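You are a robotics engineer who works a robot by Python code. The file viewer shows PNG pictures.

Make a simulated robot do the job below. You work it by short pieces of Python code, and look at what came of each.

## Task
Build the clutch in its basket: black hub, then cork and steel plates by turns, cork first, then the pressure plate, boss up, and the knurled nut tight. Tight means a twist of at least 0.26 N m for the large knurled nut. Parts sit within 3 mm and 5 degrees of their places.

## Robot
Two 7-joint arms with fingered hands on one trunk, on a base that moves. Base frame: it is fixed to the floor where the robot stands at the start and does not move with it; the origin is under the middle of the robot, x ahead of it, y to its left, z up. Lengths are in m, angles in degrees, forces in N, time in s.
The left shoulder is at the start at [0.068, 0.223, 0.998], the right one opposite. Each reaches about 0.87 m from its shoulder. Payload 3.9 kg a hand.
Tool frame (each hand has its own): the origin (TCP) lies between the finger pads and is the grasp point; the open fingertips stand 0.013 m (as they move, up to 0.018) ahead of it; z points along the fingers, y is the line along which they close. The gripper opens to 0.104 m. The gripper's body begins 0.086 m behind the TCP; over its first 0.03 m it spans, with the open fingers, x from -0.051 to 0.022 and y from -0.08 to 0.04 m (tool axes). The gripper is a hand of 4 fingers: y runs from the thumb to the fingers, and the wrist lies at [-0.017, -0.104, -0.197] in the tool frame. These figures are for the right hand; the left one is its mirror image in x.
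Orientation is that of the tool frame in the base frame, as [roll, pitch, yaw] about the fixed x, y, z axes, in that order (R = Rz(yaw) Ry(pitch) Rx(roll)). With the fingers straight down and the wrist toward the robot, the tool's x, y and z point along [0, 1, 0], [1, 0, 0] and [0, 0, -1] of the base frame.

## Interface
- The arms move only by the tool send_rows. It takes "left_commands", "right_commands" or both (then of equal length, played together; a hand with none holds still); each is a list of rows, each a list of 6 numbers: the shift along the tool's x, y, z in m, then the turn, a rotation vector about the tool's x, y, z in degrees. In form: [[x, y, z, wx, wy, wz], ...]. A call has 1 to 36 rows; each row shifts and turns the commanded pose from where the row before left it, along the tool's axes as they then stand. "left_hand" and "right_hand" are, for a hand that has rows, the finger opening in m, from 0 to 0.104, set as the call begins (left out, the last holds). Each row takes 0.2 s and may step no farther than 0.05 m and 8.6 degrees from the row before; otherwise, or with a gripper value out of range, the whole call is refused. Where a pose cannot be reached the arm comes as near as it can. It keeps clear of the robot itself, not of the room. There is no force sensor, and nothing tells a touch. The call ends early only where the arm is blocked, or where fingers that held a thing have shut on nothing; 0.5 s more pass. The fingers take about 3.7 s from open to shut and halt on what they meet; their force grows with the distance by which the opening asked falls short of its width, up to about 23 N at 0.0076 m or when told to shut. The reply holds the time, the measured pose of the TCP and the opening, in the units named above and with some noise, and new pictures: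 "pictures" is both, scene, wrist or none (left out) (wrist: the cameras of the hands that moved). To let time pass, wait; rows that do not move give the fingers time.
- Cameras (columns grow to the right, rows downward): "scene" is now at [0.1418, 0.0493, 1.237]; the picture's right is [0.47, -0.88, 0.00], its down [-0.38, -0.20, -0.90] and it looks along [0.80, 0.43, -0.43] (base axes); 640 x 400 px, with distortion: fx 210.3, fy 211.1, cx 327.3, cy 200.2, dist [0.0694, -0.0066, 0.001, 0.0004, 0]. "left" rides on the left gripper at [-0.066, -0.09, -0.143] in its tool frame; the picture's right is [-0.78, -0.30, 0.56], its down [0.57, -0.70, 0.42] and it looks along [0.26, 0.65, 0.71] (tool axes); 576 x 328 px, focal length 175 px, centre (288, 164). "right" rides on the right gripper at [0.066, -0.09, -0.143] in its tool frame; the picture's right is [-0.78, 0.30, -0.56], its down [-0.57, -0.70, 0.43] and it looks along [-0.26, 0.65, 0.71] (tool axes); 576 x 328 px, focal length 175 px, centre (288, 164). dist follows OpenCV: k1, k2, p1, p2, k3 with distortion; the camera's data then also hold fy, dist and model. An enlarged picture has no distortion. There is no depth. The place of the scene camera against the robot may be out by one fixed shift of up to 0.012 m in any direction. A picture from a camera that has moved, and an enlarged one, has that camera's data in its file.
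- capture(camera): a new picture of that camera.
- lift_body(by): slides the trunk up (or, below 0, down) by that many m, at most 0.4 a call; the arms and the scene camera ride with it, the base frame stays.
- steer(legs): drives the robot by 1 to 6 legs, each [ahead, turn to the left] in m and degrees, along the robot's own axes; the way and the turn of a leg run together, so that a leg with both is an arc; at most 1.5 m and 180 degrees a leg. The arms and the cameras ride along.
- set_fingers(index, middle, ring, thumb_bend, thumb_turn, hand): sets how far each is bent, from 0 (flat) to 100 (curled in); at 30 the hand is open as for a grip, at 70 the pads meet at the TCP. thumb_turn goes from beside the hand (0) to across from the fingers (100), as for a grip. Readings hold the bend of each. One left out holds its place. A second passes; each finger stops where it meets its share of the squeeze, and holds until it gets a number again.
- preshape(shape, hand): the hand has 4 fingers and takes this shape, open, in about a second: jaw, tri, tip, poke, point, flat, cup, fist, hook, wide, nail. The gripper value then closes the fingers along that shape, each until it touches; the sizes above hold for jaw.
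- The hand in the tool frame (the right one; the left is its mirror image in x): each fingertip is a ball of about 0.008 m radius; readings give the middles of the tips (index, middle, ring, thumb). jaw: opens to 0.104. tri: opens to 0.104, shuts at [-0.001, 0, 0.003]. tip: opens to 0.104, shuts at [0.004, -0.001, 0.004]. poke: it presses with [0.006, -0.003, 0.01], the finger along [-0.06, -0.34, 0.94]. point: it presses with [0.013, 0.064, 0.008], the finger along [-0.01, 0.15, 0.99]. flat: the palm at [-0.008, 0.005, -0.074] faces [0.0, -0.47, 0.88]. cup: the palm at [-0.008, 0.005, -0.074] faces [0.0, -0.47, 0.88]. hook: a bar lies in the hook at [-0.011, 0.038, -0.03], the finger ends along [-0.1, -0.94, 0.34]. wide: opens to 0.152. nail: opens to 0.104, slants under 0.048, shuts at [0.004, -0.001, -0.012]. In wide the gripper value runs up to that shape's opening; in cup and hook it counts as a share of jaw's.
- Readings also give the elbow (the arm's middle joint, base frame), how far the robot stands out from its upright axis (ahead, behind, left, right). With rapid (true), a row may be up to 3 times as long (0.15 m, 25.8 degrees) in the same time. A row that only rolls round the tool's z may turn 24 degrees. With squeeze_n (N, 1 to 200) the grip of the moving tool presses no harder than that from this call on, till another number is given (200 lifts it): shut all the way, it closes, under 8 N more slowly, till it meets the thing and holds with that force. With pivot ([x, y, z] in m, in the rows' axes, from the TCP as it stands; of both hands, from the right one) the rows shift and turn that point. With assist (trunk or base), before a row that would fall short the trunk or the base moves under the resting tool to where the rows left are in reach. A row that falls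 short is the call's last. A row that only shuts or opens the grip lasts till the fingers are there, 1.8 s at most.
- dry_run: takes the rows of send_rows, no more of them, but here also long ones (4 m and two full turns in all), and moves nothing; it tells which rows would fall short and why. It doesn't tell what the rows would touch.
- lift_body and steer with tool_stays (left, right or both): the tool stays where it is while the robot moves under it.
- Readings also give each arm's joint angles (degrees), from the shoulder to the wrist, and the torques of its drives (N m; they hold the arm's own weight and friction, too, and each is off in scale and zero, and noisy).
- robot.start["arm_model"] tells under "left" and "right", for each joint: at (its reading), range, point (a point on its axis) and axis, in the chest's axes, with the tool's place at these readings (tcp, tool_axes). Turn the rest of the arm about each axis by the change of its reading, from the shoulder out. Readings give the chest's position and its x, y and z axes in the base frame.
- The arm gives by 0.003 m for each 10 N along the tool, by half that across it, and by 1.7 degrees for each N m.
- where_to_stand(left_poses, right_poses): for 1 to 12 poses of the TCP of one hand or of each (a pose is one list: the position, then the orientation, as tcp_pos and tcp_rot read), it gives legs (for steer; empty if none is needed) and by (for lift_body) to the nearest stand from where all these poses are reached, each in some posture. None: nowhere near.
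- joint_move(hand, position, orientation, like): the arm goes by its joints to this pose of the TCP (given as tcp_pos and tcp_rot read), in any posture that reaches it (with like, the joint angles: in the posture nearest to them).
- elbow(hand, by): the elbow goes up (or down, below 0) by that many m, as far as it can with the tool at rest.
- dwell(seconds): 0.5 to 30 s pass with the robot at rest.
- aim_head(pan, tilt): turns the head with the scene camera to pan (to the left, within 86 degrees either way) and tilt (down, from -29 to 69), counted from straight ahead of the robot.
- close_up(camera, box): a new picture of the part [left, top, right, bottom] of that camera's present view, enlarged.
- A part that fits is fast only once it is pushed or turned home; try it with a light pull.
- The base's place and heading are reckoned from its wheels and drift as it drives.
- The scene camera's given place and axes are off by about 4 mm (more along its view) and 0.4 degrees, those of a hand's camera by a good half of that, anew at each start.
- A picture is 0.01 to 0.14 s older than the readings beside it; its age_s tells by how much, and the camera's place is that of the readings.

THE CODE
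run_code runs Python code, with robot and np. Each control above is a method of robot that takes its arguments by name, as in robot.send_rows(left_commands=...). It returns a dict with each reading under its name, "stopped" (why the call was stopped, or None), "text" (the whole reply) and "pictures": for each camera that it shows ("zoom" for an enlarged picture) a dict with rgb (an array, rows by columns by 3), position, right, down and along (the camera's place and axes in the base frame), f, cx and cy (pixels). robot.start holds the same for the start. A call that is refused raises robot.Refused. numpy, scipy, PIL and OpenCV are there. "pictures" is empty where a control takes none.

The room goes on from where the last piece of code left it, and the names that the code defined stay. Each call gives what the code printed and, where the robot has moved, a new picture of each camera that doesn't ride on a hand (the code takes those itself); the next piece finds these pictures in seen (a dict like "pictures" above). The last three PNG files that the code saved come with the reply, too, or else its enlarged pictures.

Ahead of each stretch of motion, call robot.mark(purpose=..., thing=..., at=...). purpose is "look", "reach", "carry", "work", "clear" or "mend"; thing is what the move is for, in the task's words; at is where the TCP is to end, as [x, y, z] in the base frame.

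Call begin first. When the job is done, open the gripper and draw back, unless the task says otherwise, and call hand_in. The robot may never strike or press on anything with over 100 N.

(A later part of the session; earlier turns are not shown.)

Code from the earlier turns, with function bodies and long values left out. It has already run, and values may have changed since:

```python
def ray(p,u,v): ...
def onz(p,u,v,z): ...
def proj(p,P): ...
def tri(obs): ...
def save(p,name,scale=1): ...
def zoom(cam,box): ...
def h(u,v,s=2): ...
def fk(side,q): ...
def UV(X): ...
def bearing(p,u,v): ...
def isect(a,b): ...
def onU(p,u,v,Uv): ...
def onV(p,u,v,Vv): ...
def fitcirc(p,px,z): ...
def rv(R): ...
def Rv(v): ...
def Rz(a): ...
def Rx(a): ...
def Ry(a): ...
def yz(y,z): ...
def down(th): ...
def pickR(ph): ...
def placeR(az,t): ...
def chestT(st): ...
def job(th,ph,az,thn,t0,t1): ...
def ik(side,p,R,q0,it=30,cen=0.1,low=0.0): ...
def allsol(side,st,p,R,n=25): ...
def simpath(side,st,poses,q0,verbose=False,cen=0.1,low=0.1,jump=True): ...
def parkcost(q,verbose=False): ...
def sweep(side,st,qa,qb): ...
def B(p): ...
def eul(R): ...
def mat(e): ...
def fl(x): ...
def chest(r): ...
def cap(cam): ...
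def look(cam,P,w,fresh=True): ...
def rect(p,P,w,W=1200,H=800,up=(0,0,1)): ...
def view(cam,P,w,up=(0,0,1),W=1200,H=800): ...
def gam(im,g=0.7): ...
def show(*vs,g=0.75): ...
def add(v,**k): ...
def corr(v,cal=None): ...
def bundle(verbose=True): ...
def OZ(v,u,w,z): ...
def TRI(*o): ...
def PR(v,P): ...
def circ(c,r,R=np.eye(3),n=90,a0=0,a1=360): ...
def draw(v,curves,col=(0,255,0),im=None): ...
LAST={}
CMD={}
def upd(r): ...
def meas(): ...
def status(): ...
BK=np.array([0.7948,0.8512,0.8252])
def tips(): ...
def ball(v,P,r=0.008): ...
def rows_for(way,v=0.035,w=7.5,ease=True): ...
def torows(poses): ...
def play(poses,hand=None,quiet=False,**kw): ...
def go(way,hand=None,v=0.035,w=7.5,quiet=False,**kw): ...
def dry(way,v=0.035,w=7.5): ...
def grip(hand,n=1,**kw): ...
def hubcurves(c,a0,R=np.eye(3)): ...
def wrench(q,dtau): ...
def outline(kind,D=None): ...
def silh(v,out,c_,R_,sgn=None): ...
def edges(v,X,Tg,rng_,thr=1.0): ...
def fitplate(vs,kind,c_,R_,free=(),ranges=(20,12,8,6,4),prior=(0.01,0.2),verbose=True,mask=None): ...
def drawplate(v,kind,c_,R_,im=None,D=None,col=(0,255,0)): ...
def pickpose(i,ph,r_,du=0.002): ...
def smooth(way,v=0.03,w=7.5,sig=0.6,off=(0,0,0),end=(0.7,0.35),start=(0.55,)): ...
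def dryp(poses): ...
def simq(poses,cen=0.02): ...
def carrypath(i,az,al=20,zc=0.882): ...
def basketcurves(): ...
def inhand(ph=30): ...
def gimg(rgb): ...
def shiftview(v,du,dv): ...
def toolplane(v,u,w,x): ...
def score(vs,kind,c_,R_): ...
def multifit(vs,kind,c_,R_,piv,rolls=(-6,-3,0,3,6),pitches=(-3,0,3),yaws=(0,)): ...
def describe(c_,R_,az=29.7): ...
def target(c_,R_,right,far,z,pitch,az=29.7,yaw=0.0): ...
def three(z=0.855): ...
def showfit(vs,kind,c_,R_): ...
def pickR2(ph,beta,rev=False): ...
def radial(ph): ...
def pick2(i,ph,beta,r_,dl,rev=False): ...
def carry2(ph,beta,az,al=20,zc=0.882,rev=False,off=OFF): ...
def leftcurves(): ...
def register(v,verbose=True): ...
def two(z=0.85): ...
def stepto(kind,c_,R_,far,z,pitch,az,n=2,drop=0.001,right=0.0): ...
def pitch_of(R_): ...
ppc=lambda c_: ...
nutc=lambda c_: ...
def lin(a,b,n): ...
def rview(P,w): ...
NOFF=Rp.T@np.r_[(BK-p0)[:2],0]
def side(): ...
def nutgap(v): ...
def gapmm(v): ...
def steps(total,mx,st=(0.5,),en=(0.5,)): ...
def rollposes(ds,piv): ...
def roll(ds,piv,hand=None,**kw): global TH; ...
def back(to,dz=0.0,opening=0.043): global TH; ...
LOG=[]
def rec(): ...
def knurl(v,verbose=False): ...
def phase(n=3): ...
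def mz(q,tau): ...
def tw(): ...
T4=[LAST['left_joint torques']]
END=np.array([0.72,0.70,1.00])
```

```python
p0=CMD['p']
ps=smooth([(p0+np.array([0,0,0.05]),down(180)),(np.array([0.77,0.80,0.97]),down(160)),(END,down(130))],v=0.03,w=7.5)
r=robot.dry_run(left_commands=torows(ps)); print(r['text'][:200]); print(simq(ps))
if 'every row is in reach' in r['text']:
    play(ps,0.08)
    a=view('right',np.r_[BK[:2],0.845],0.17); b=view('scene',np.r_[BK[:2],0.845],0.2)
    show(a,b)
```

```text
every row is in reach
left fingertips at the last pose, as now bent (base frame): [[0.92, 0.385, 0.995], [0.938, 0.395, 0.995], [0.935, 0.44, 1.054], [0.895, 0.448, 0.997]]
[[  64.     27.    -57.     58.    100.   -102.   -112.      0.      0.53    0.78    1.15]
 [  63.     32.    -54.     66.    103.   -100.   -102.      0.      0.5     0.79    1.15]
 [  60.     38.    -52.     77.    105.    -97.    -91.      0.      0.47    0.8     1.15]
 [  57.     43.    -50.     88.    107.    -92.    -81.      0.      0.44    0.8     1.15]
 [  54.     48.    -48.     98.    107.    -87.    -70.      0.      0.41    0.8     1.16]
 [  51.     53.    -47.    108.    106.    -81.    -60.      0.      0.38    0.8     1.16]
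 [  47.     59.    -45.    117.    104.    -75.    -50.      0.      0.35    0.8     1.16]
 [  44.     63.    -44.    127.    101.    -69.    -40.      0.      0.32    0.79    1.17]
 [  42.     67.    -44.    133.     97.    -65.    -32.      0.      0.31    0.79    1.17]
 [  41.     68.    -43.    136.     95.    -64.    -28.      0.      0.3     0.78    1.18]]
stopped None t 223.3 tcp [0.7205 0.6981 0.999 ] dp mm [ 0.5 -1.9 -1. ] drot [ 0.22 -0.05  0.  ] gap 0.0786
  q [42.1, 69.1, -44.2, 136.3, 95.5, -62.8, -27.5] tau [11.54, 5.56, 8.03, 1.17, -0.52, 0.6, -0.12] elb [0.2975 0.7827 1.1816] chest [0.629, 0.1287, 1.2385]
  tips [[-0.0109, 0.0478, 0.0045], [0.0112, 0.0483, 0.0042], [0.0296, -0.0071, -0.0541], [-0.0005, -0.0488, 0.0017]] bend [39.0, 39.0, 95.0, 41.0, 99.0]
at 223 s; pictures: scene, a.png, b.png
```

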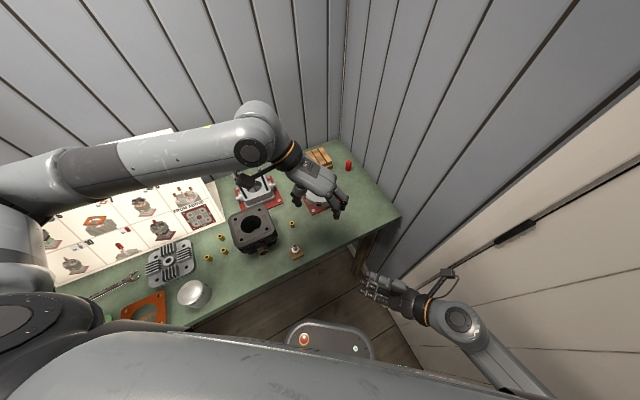

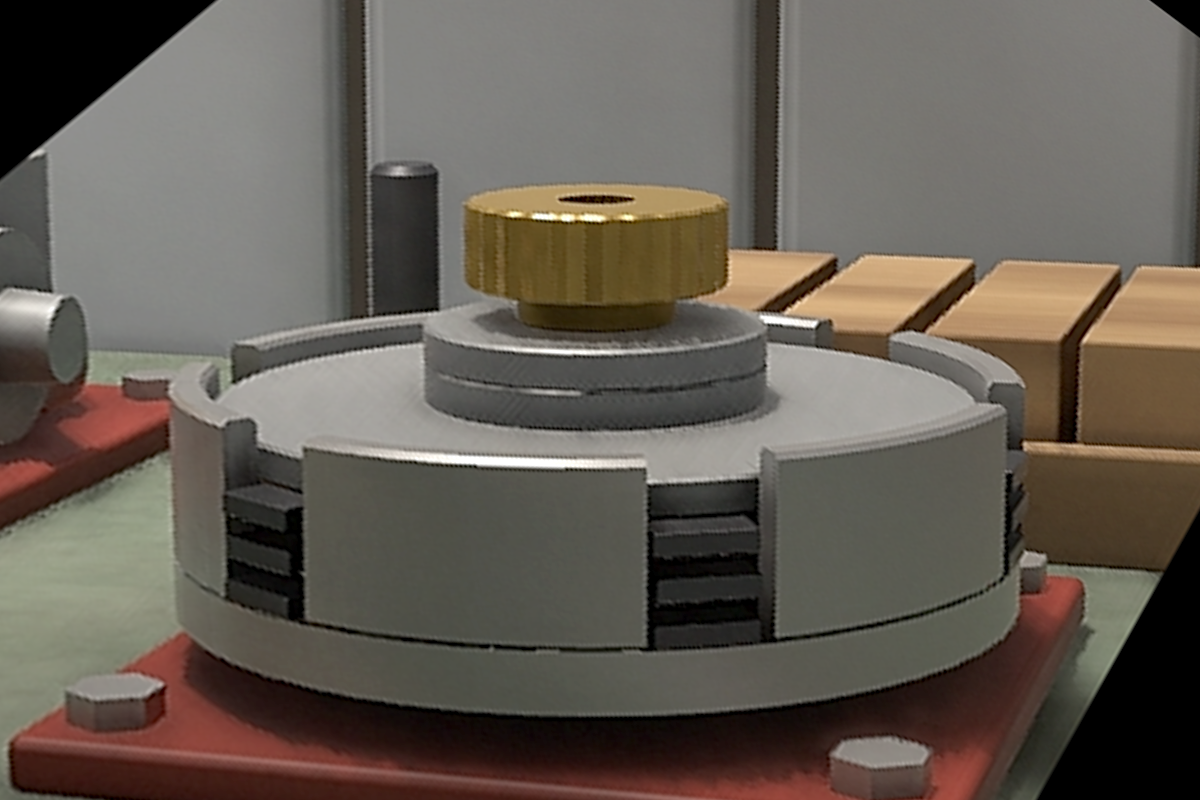

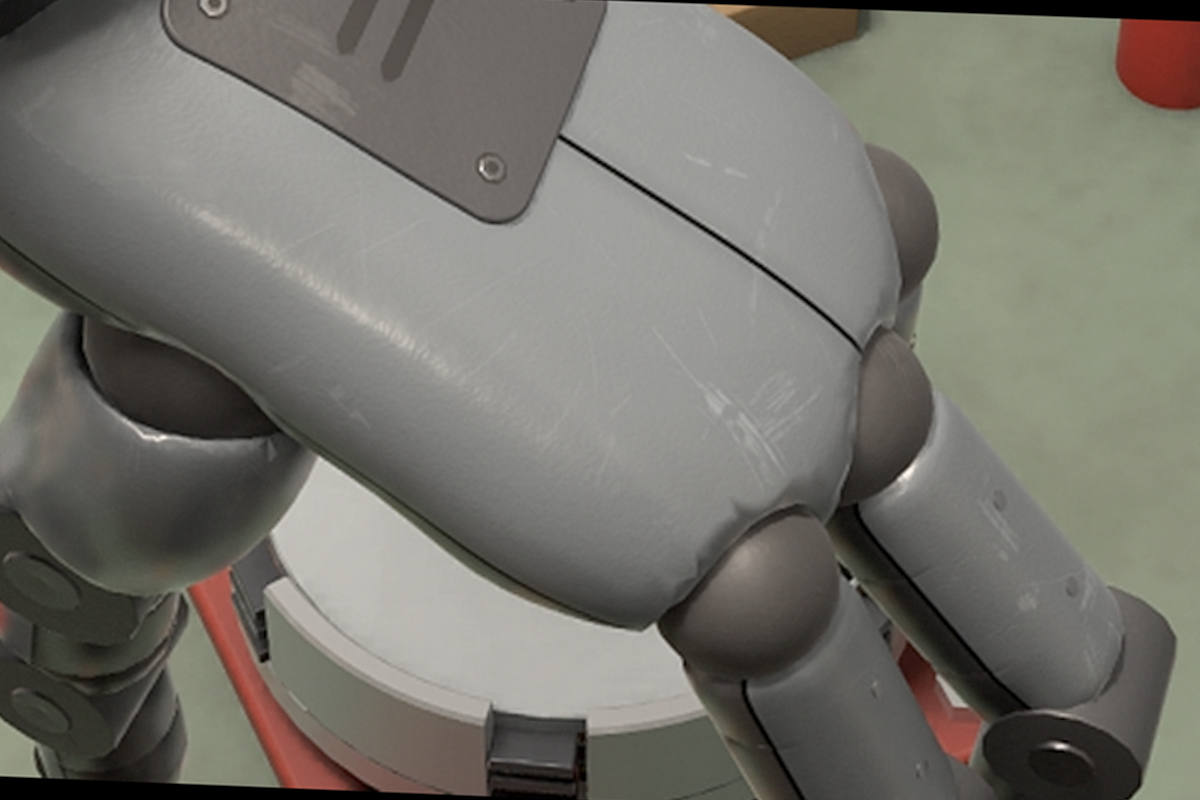

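```python
from PIL import Image
z=robot.close_up(camera='scene',box=[40,110,420,350])['pictures']['zoom'];Image.fromarray(np.asarray(z['rgb'],np.uint8)).save('a.png')
z=robot.capture(camera='left')['pictures']['left'];Image.fromarray(np.asarray(z['rgb'],np.uint8)).resize((1152,656)).save('b.png')
Image.fromarray(np.asarray(robot.start['pictures']['scene']['rgb'],np.uint8)).resize((1280,800)).save('c.png')
```

```text
at 223 s; pictures: a.png, b.png, c.png
```

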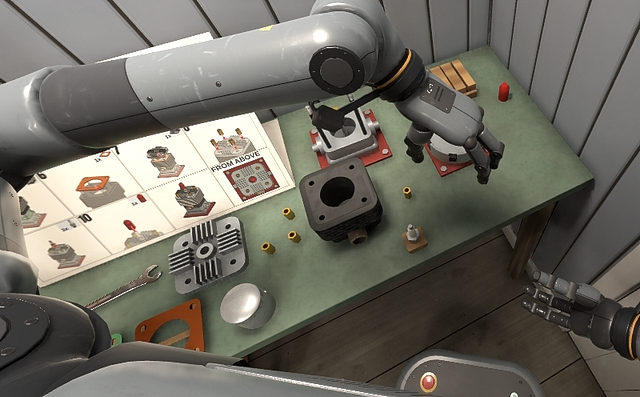

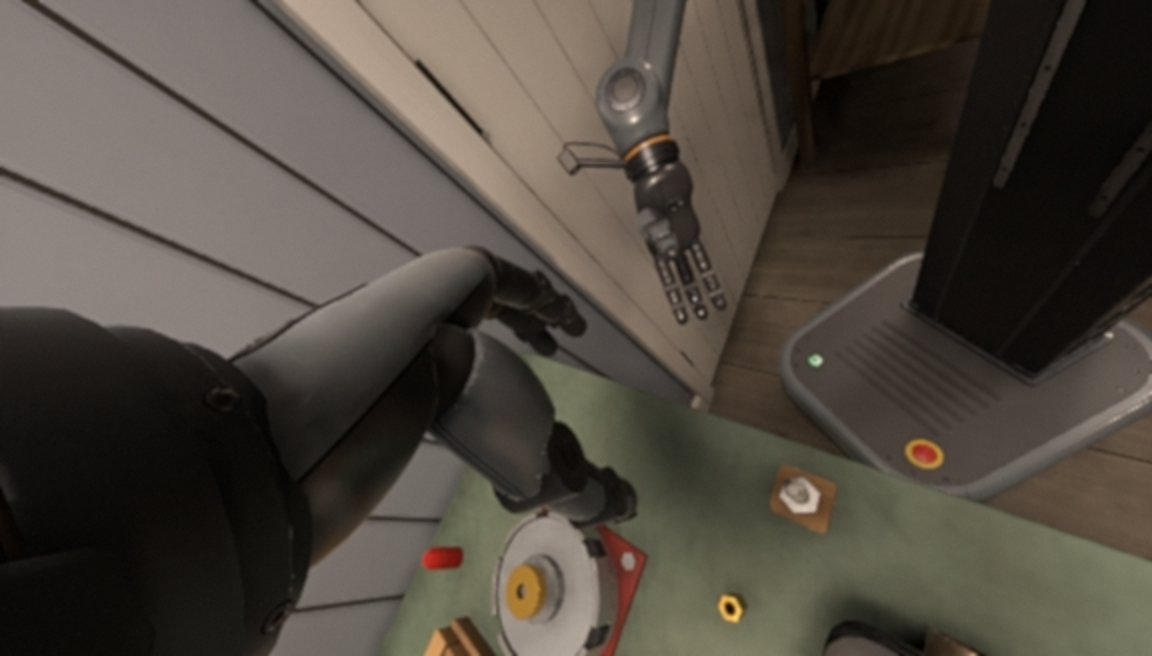

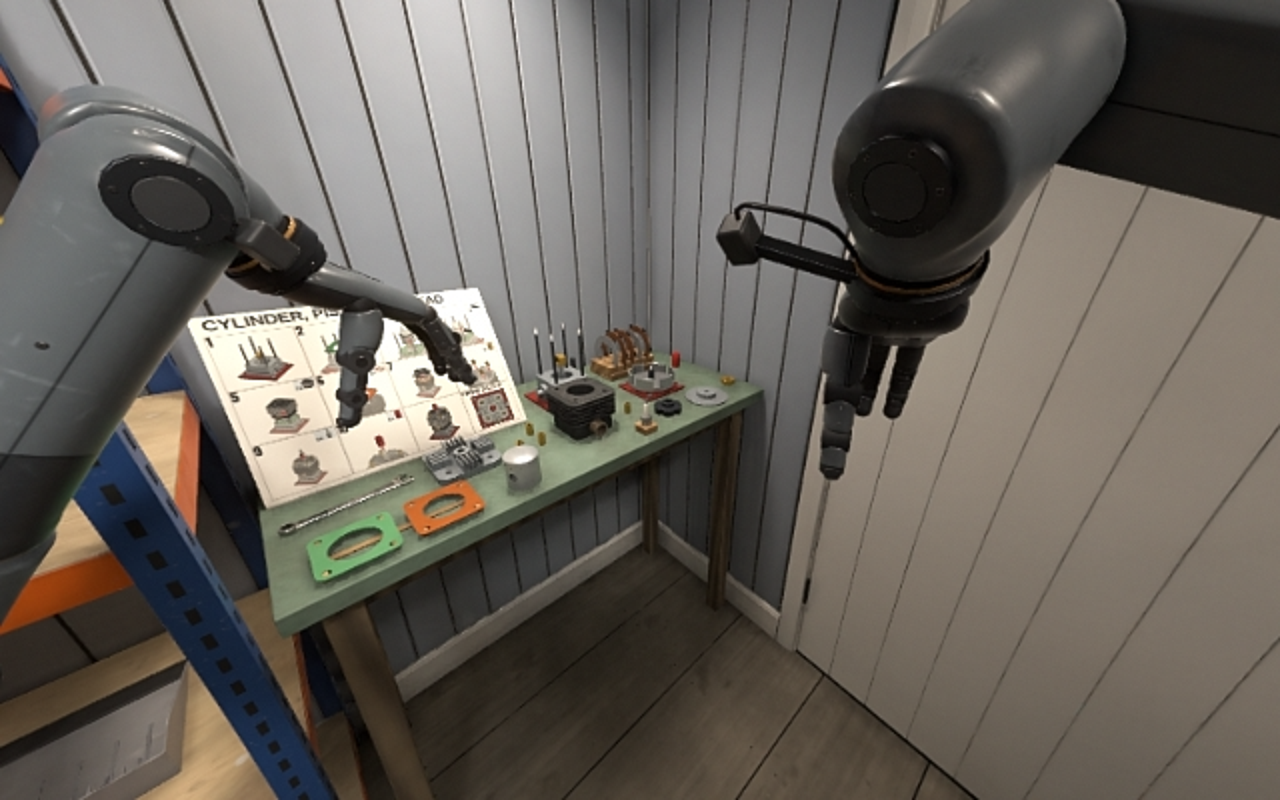

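Request:
hand_in()

```text
Handed in.
```

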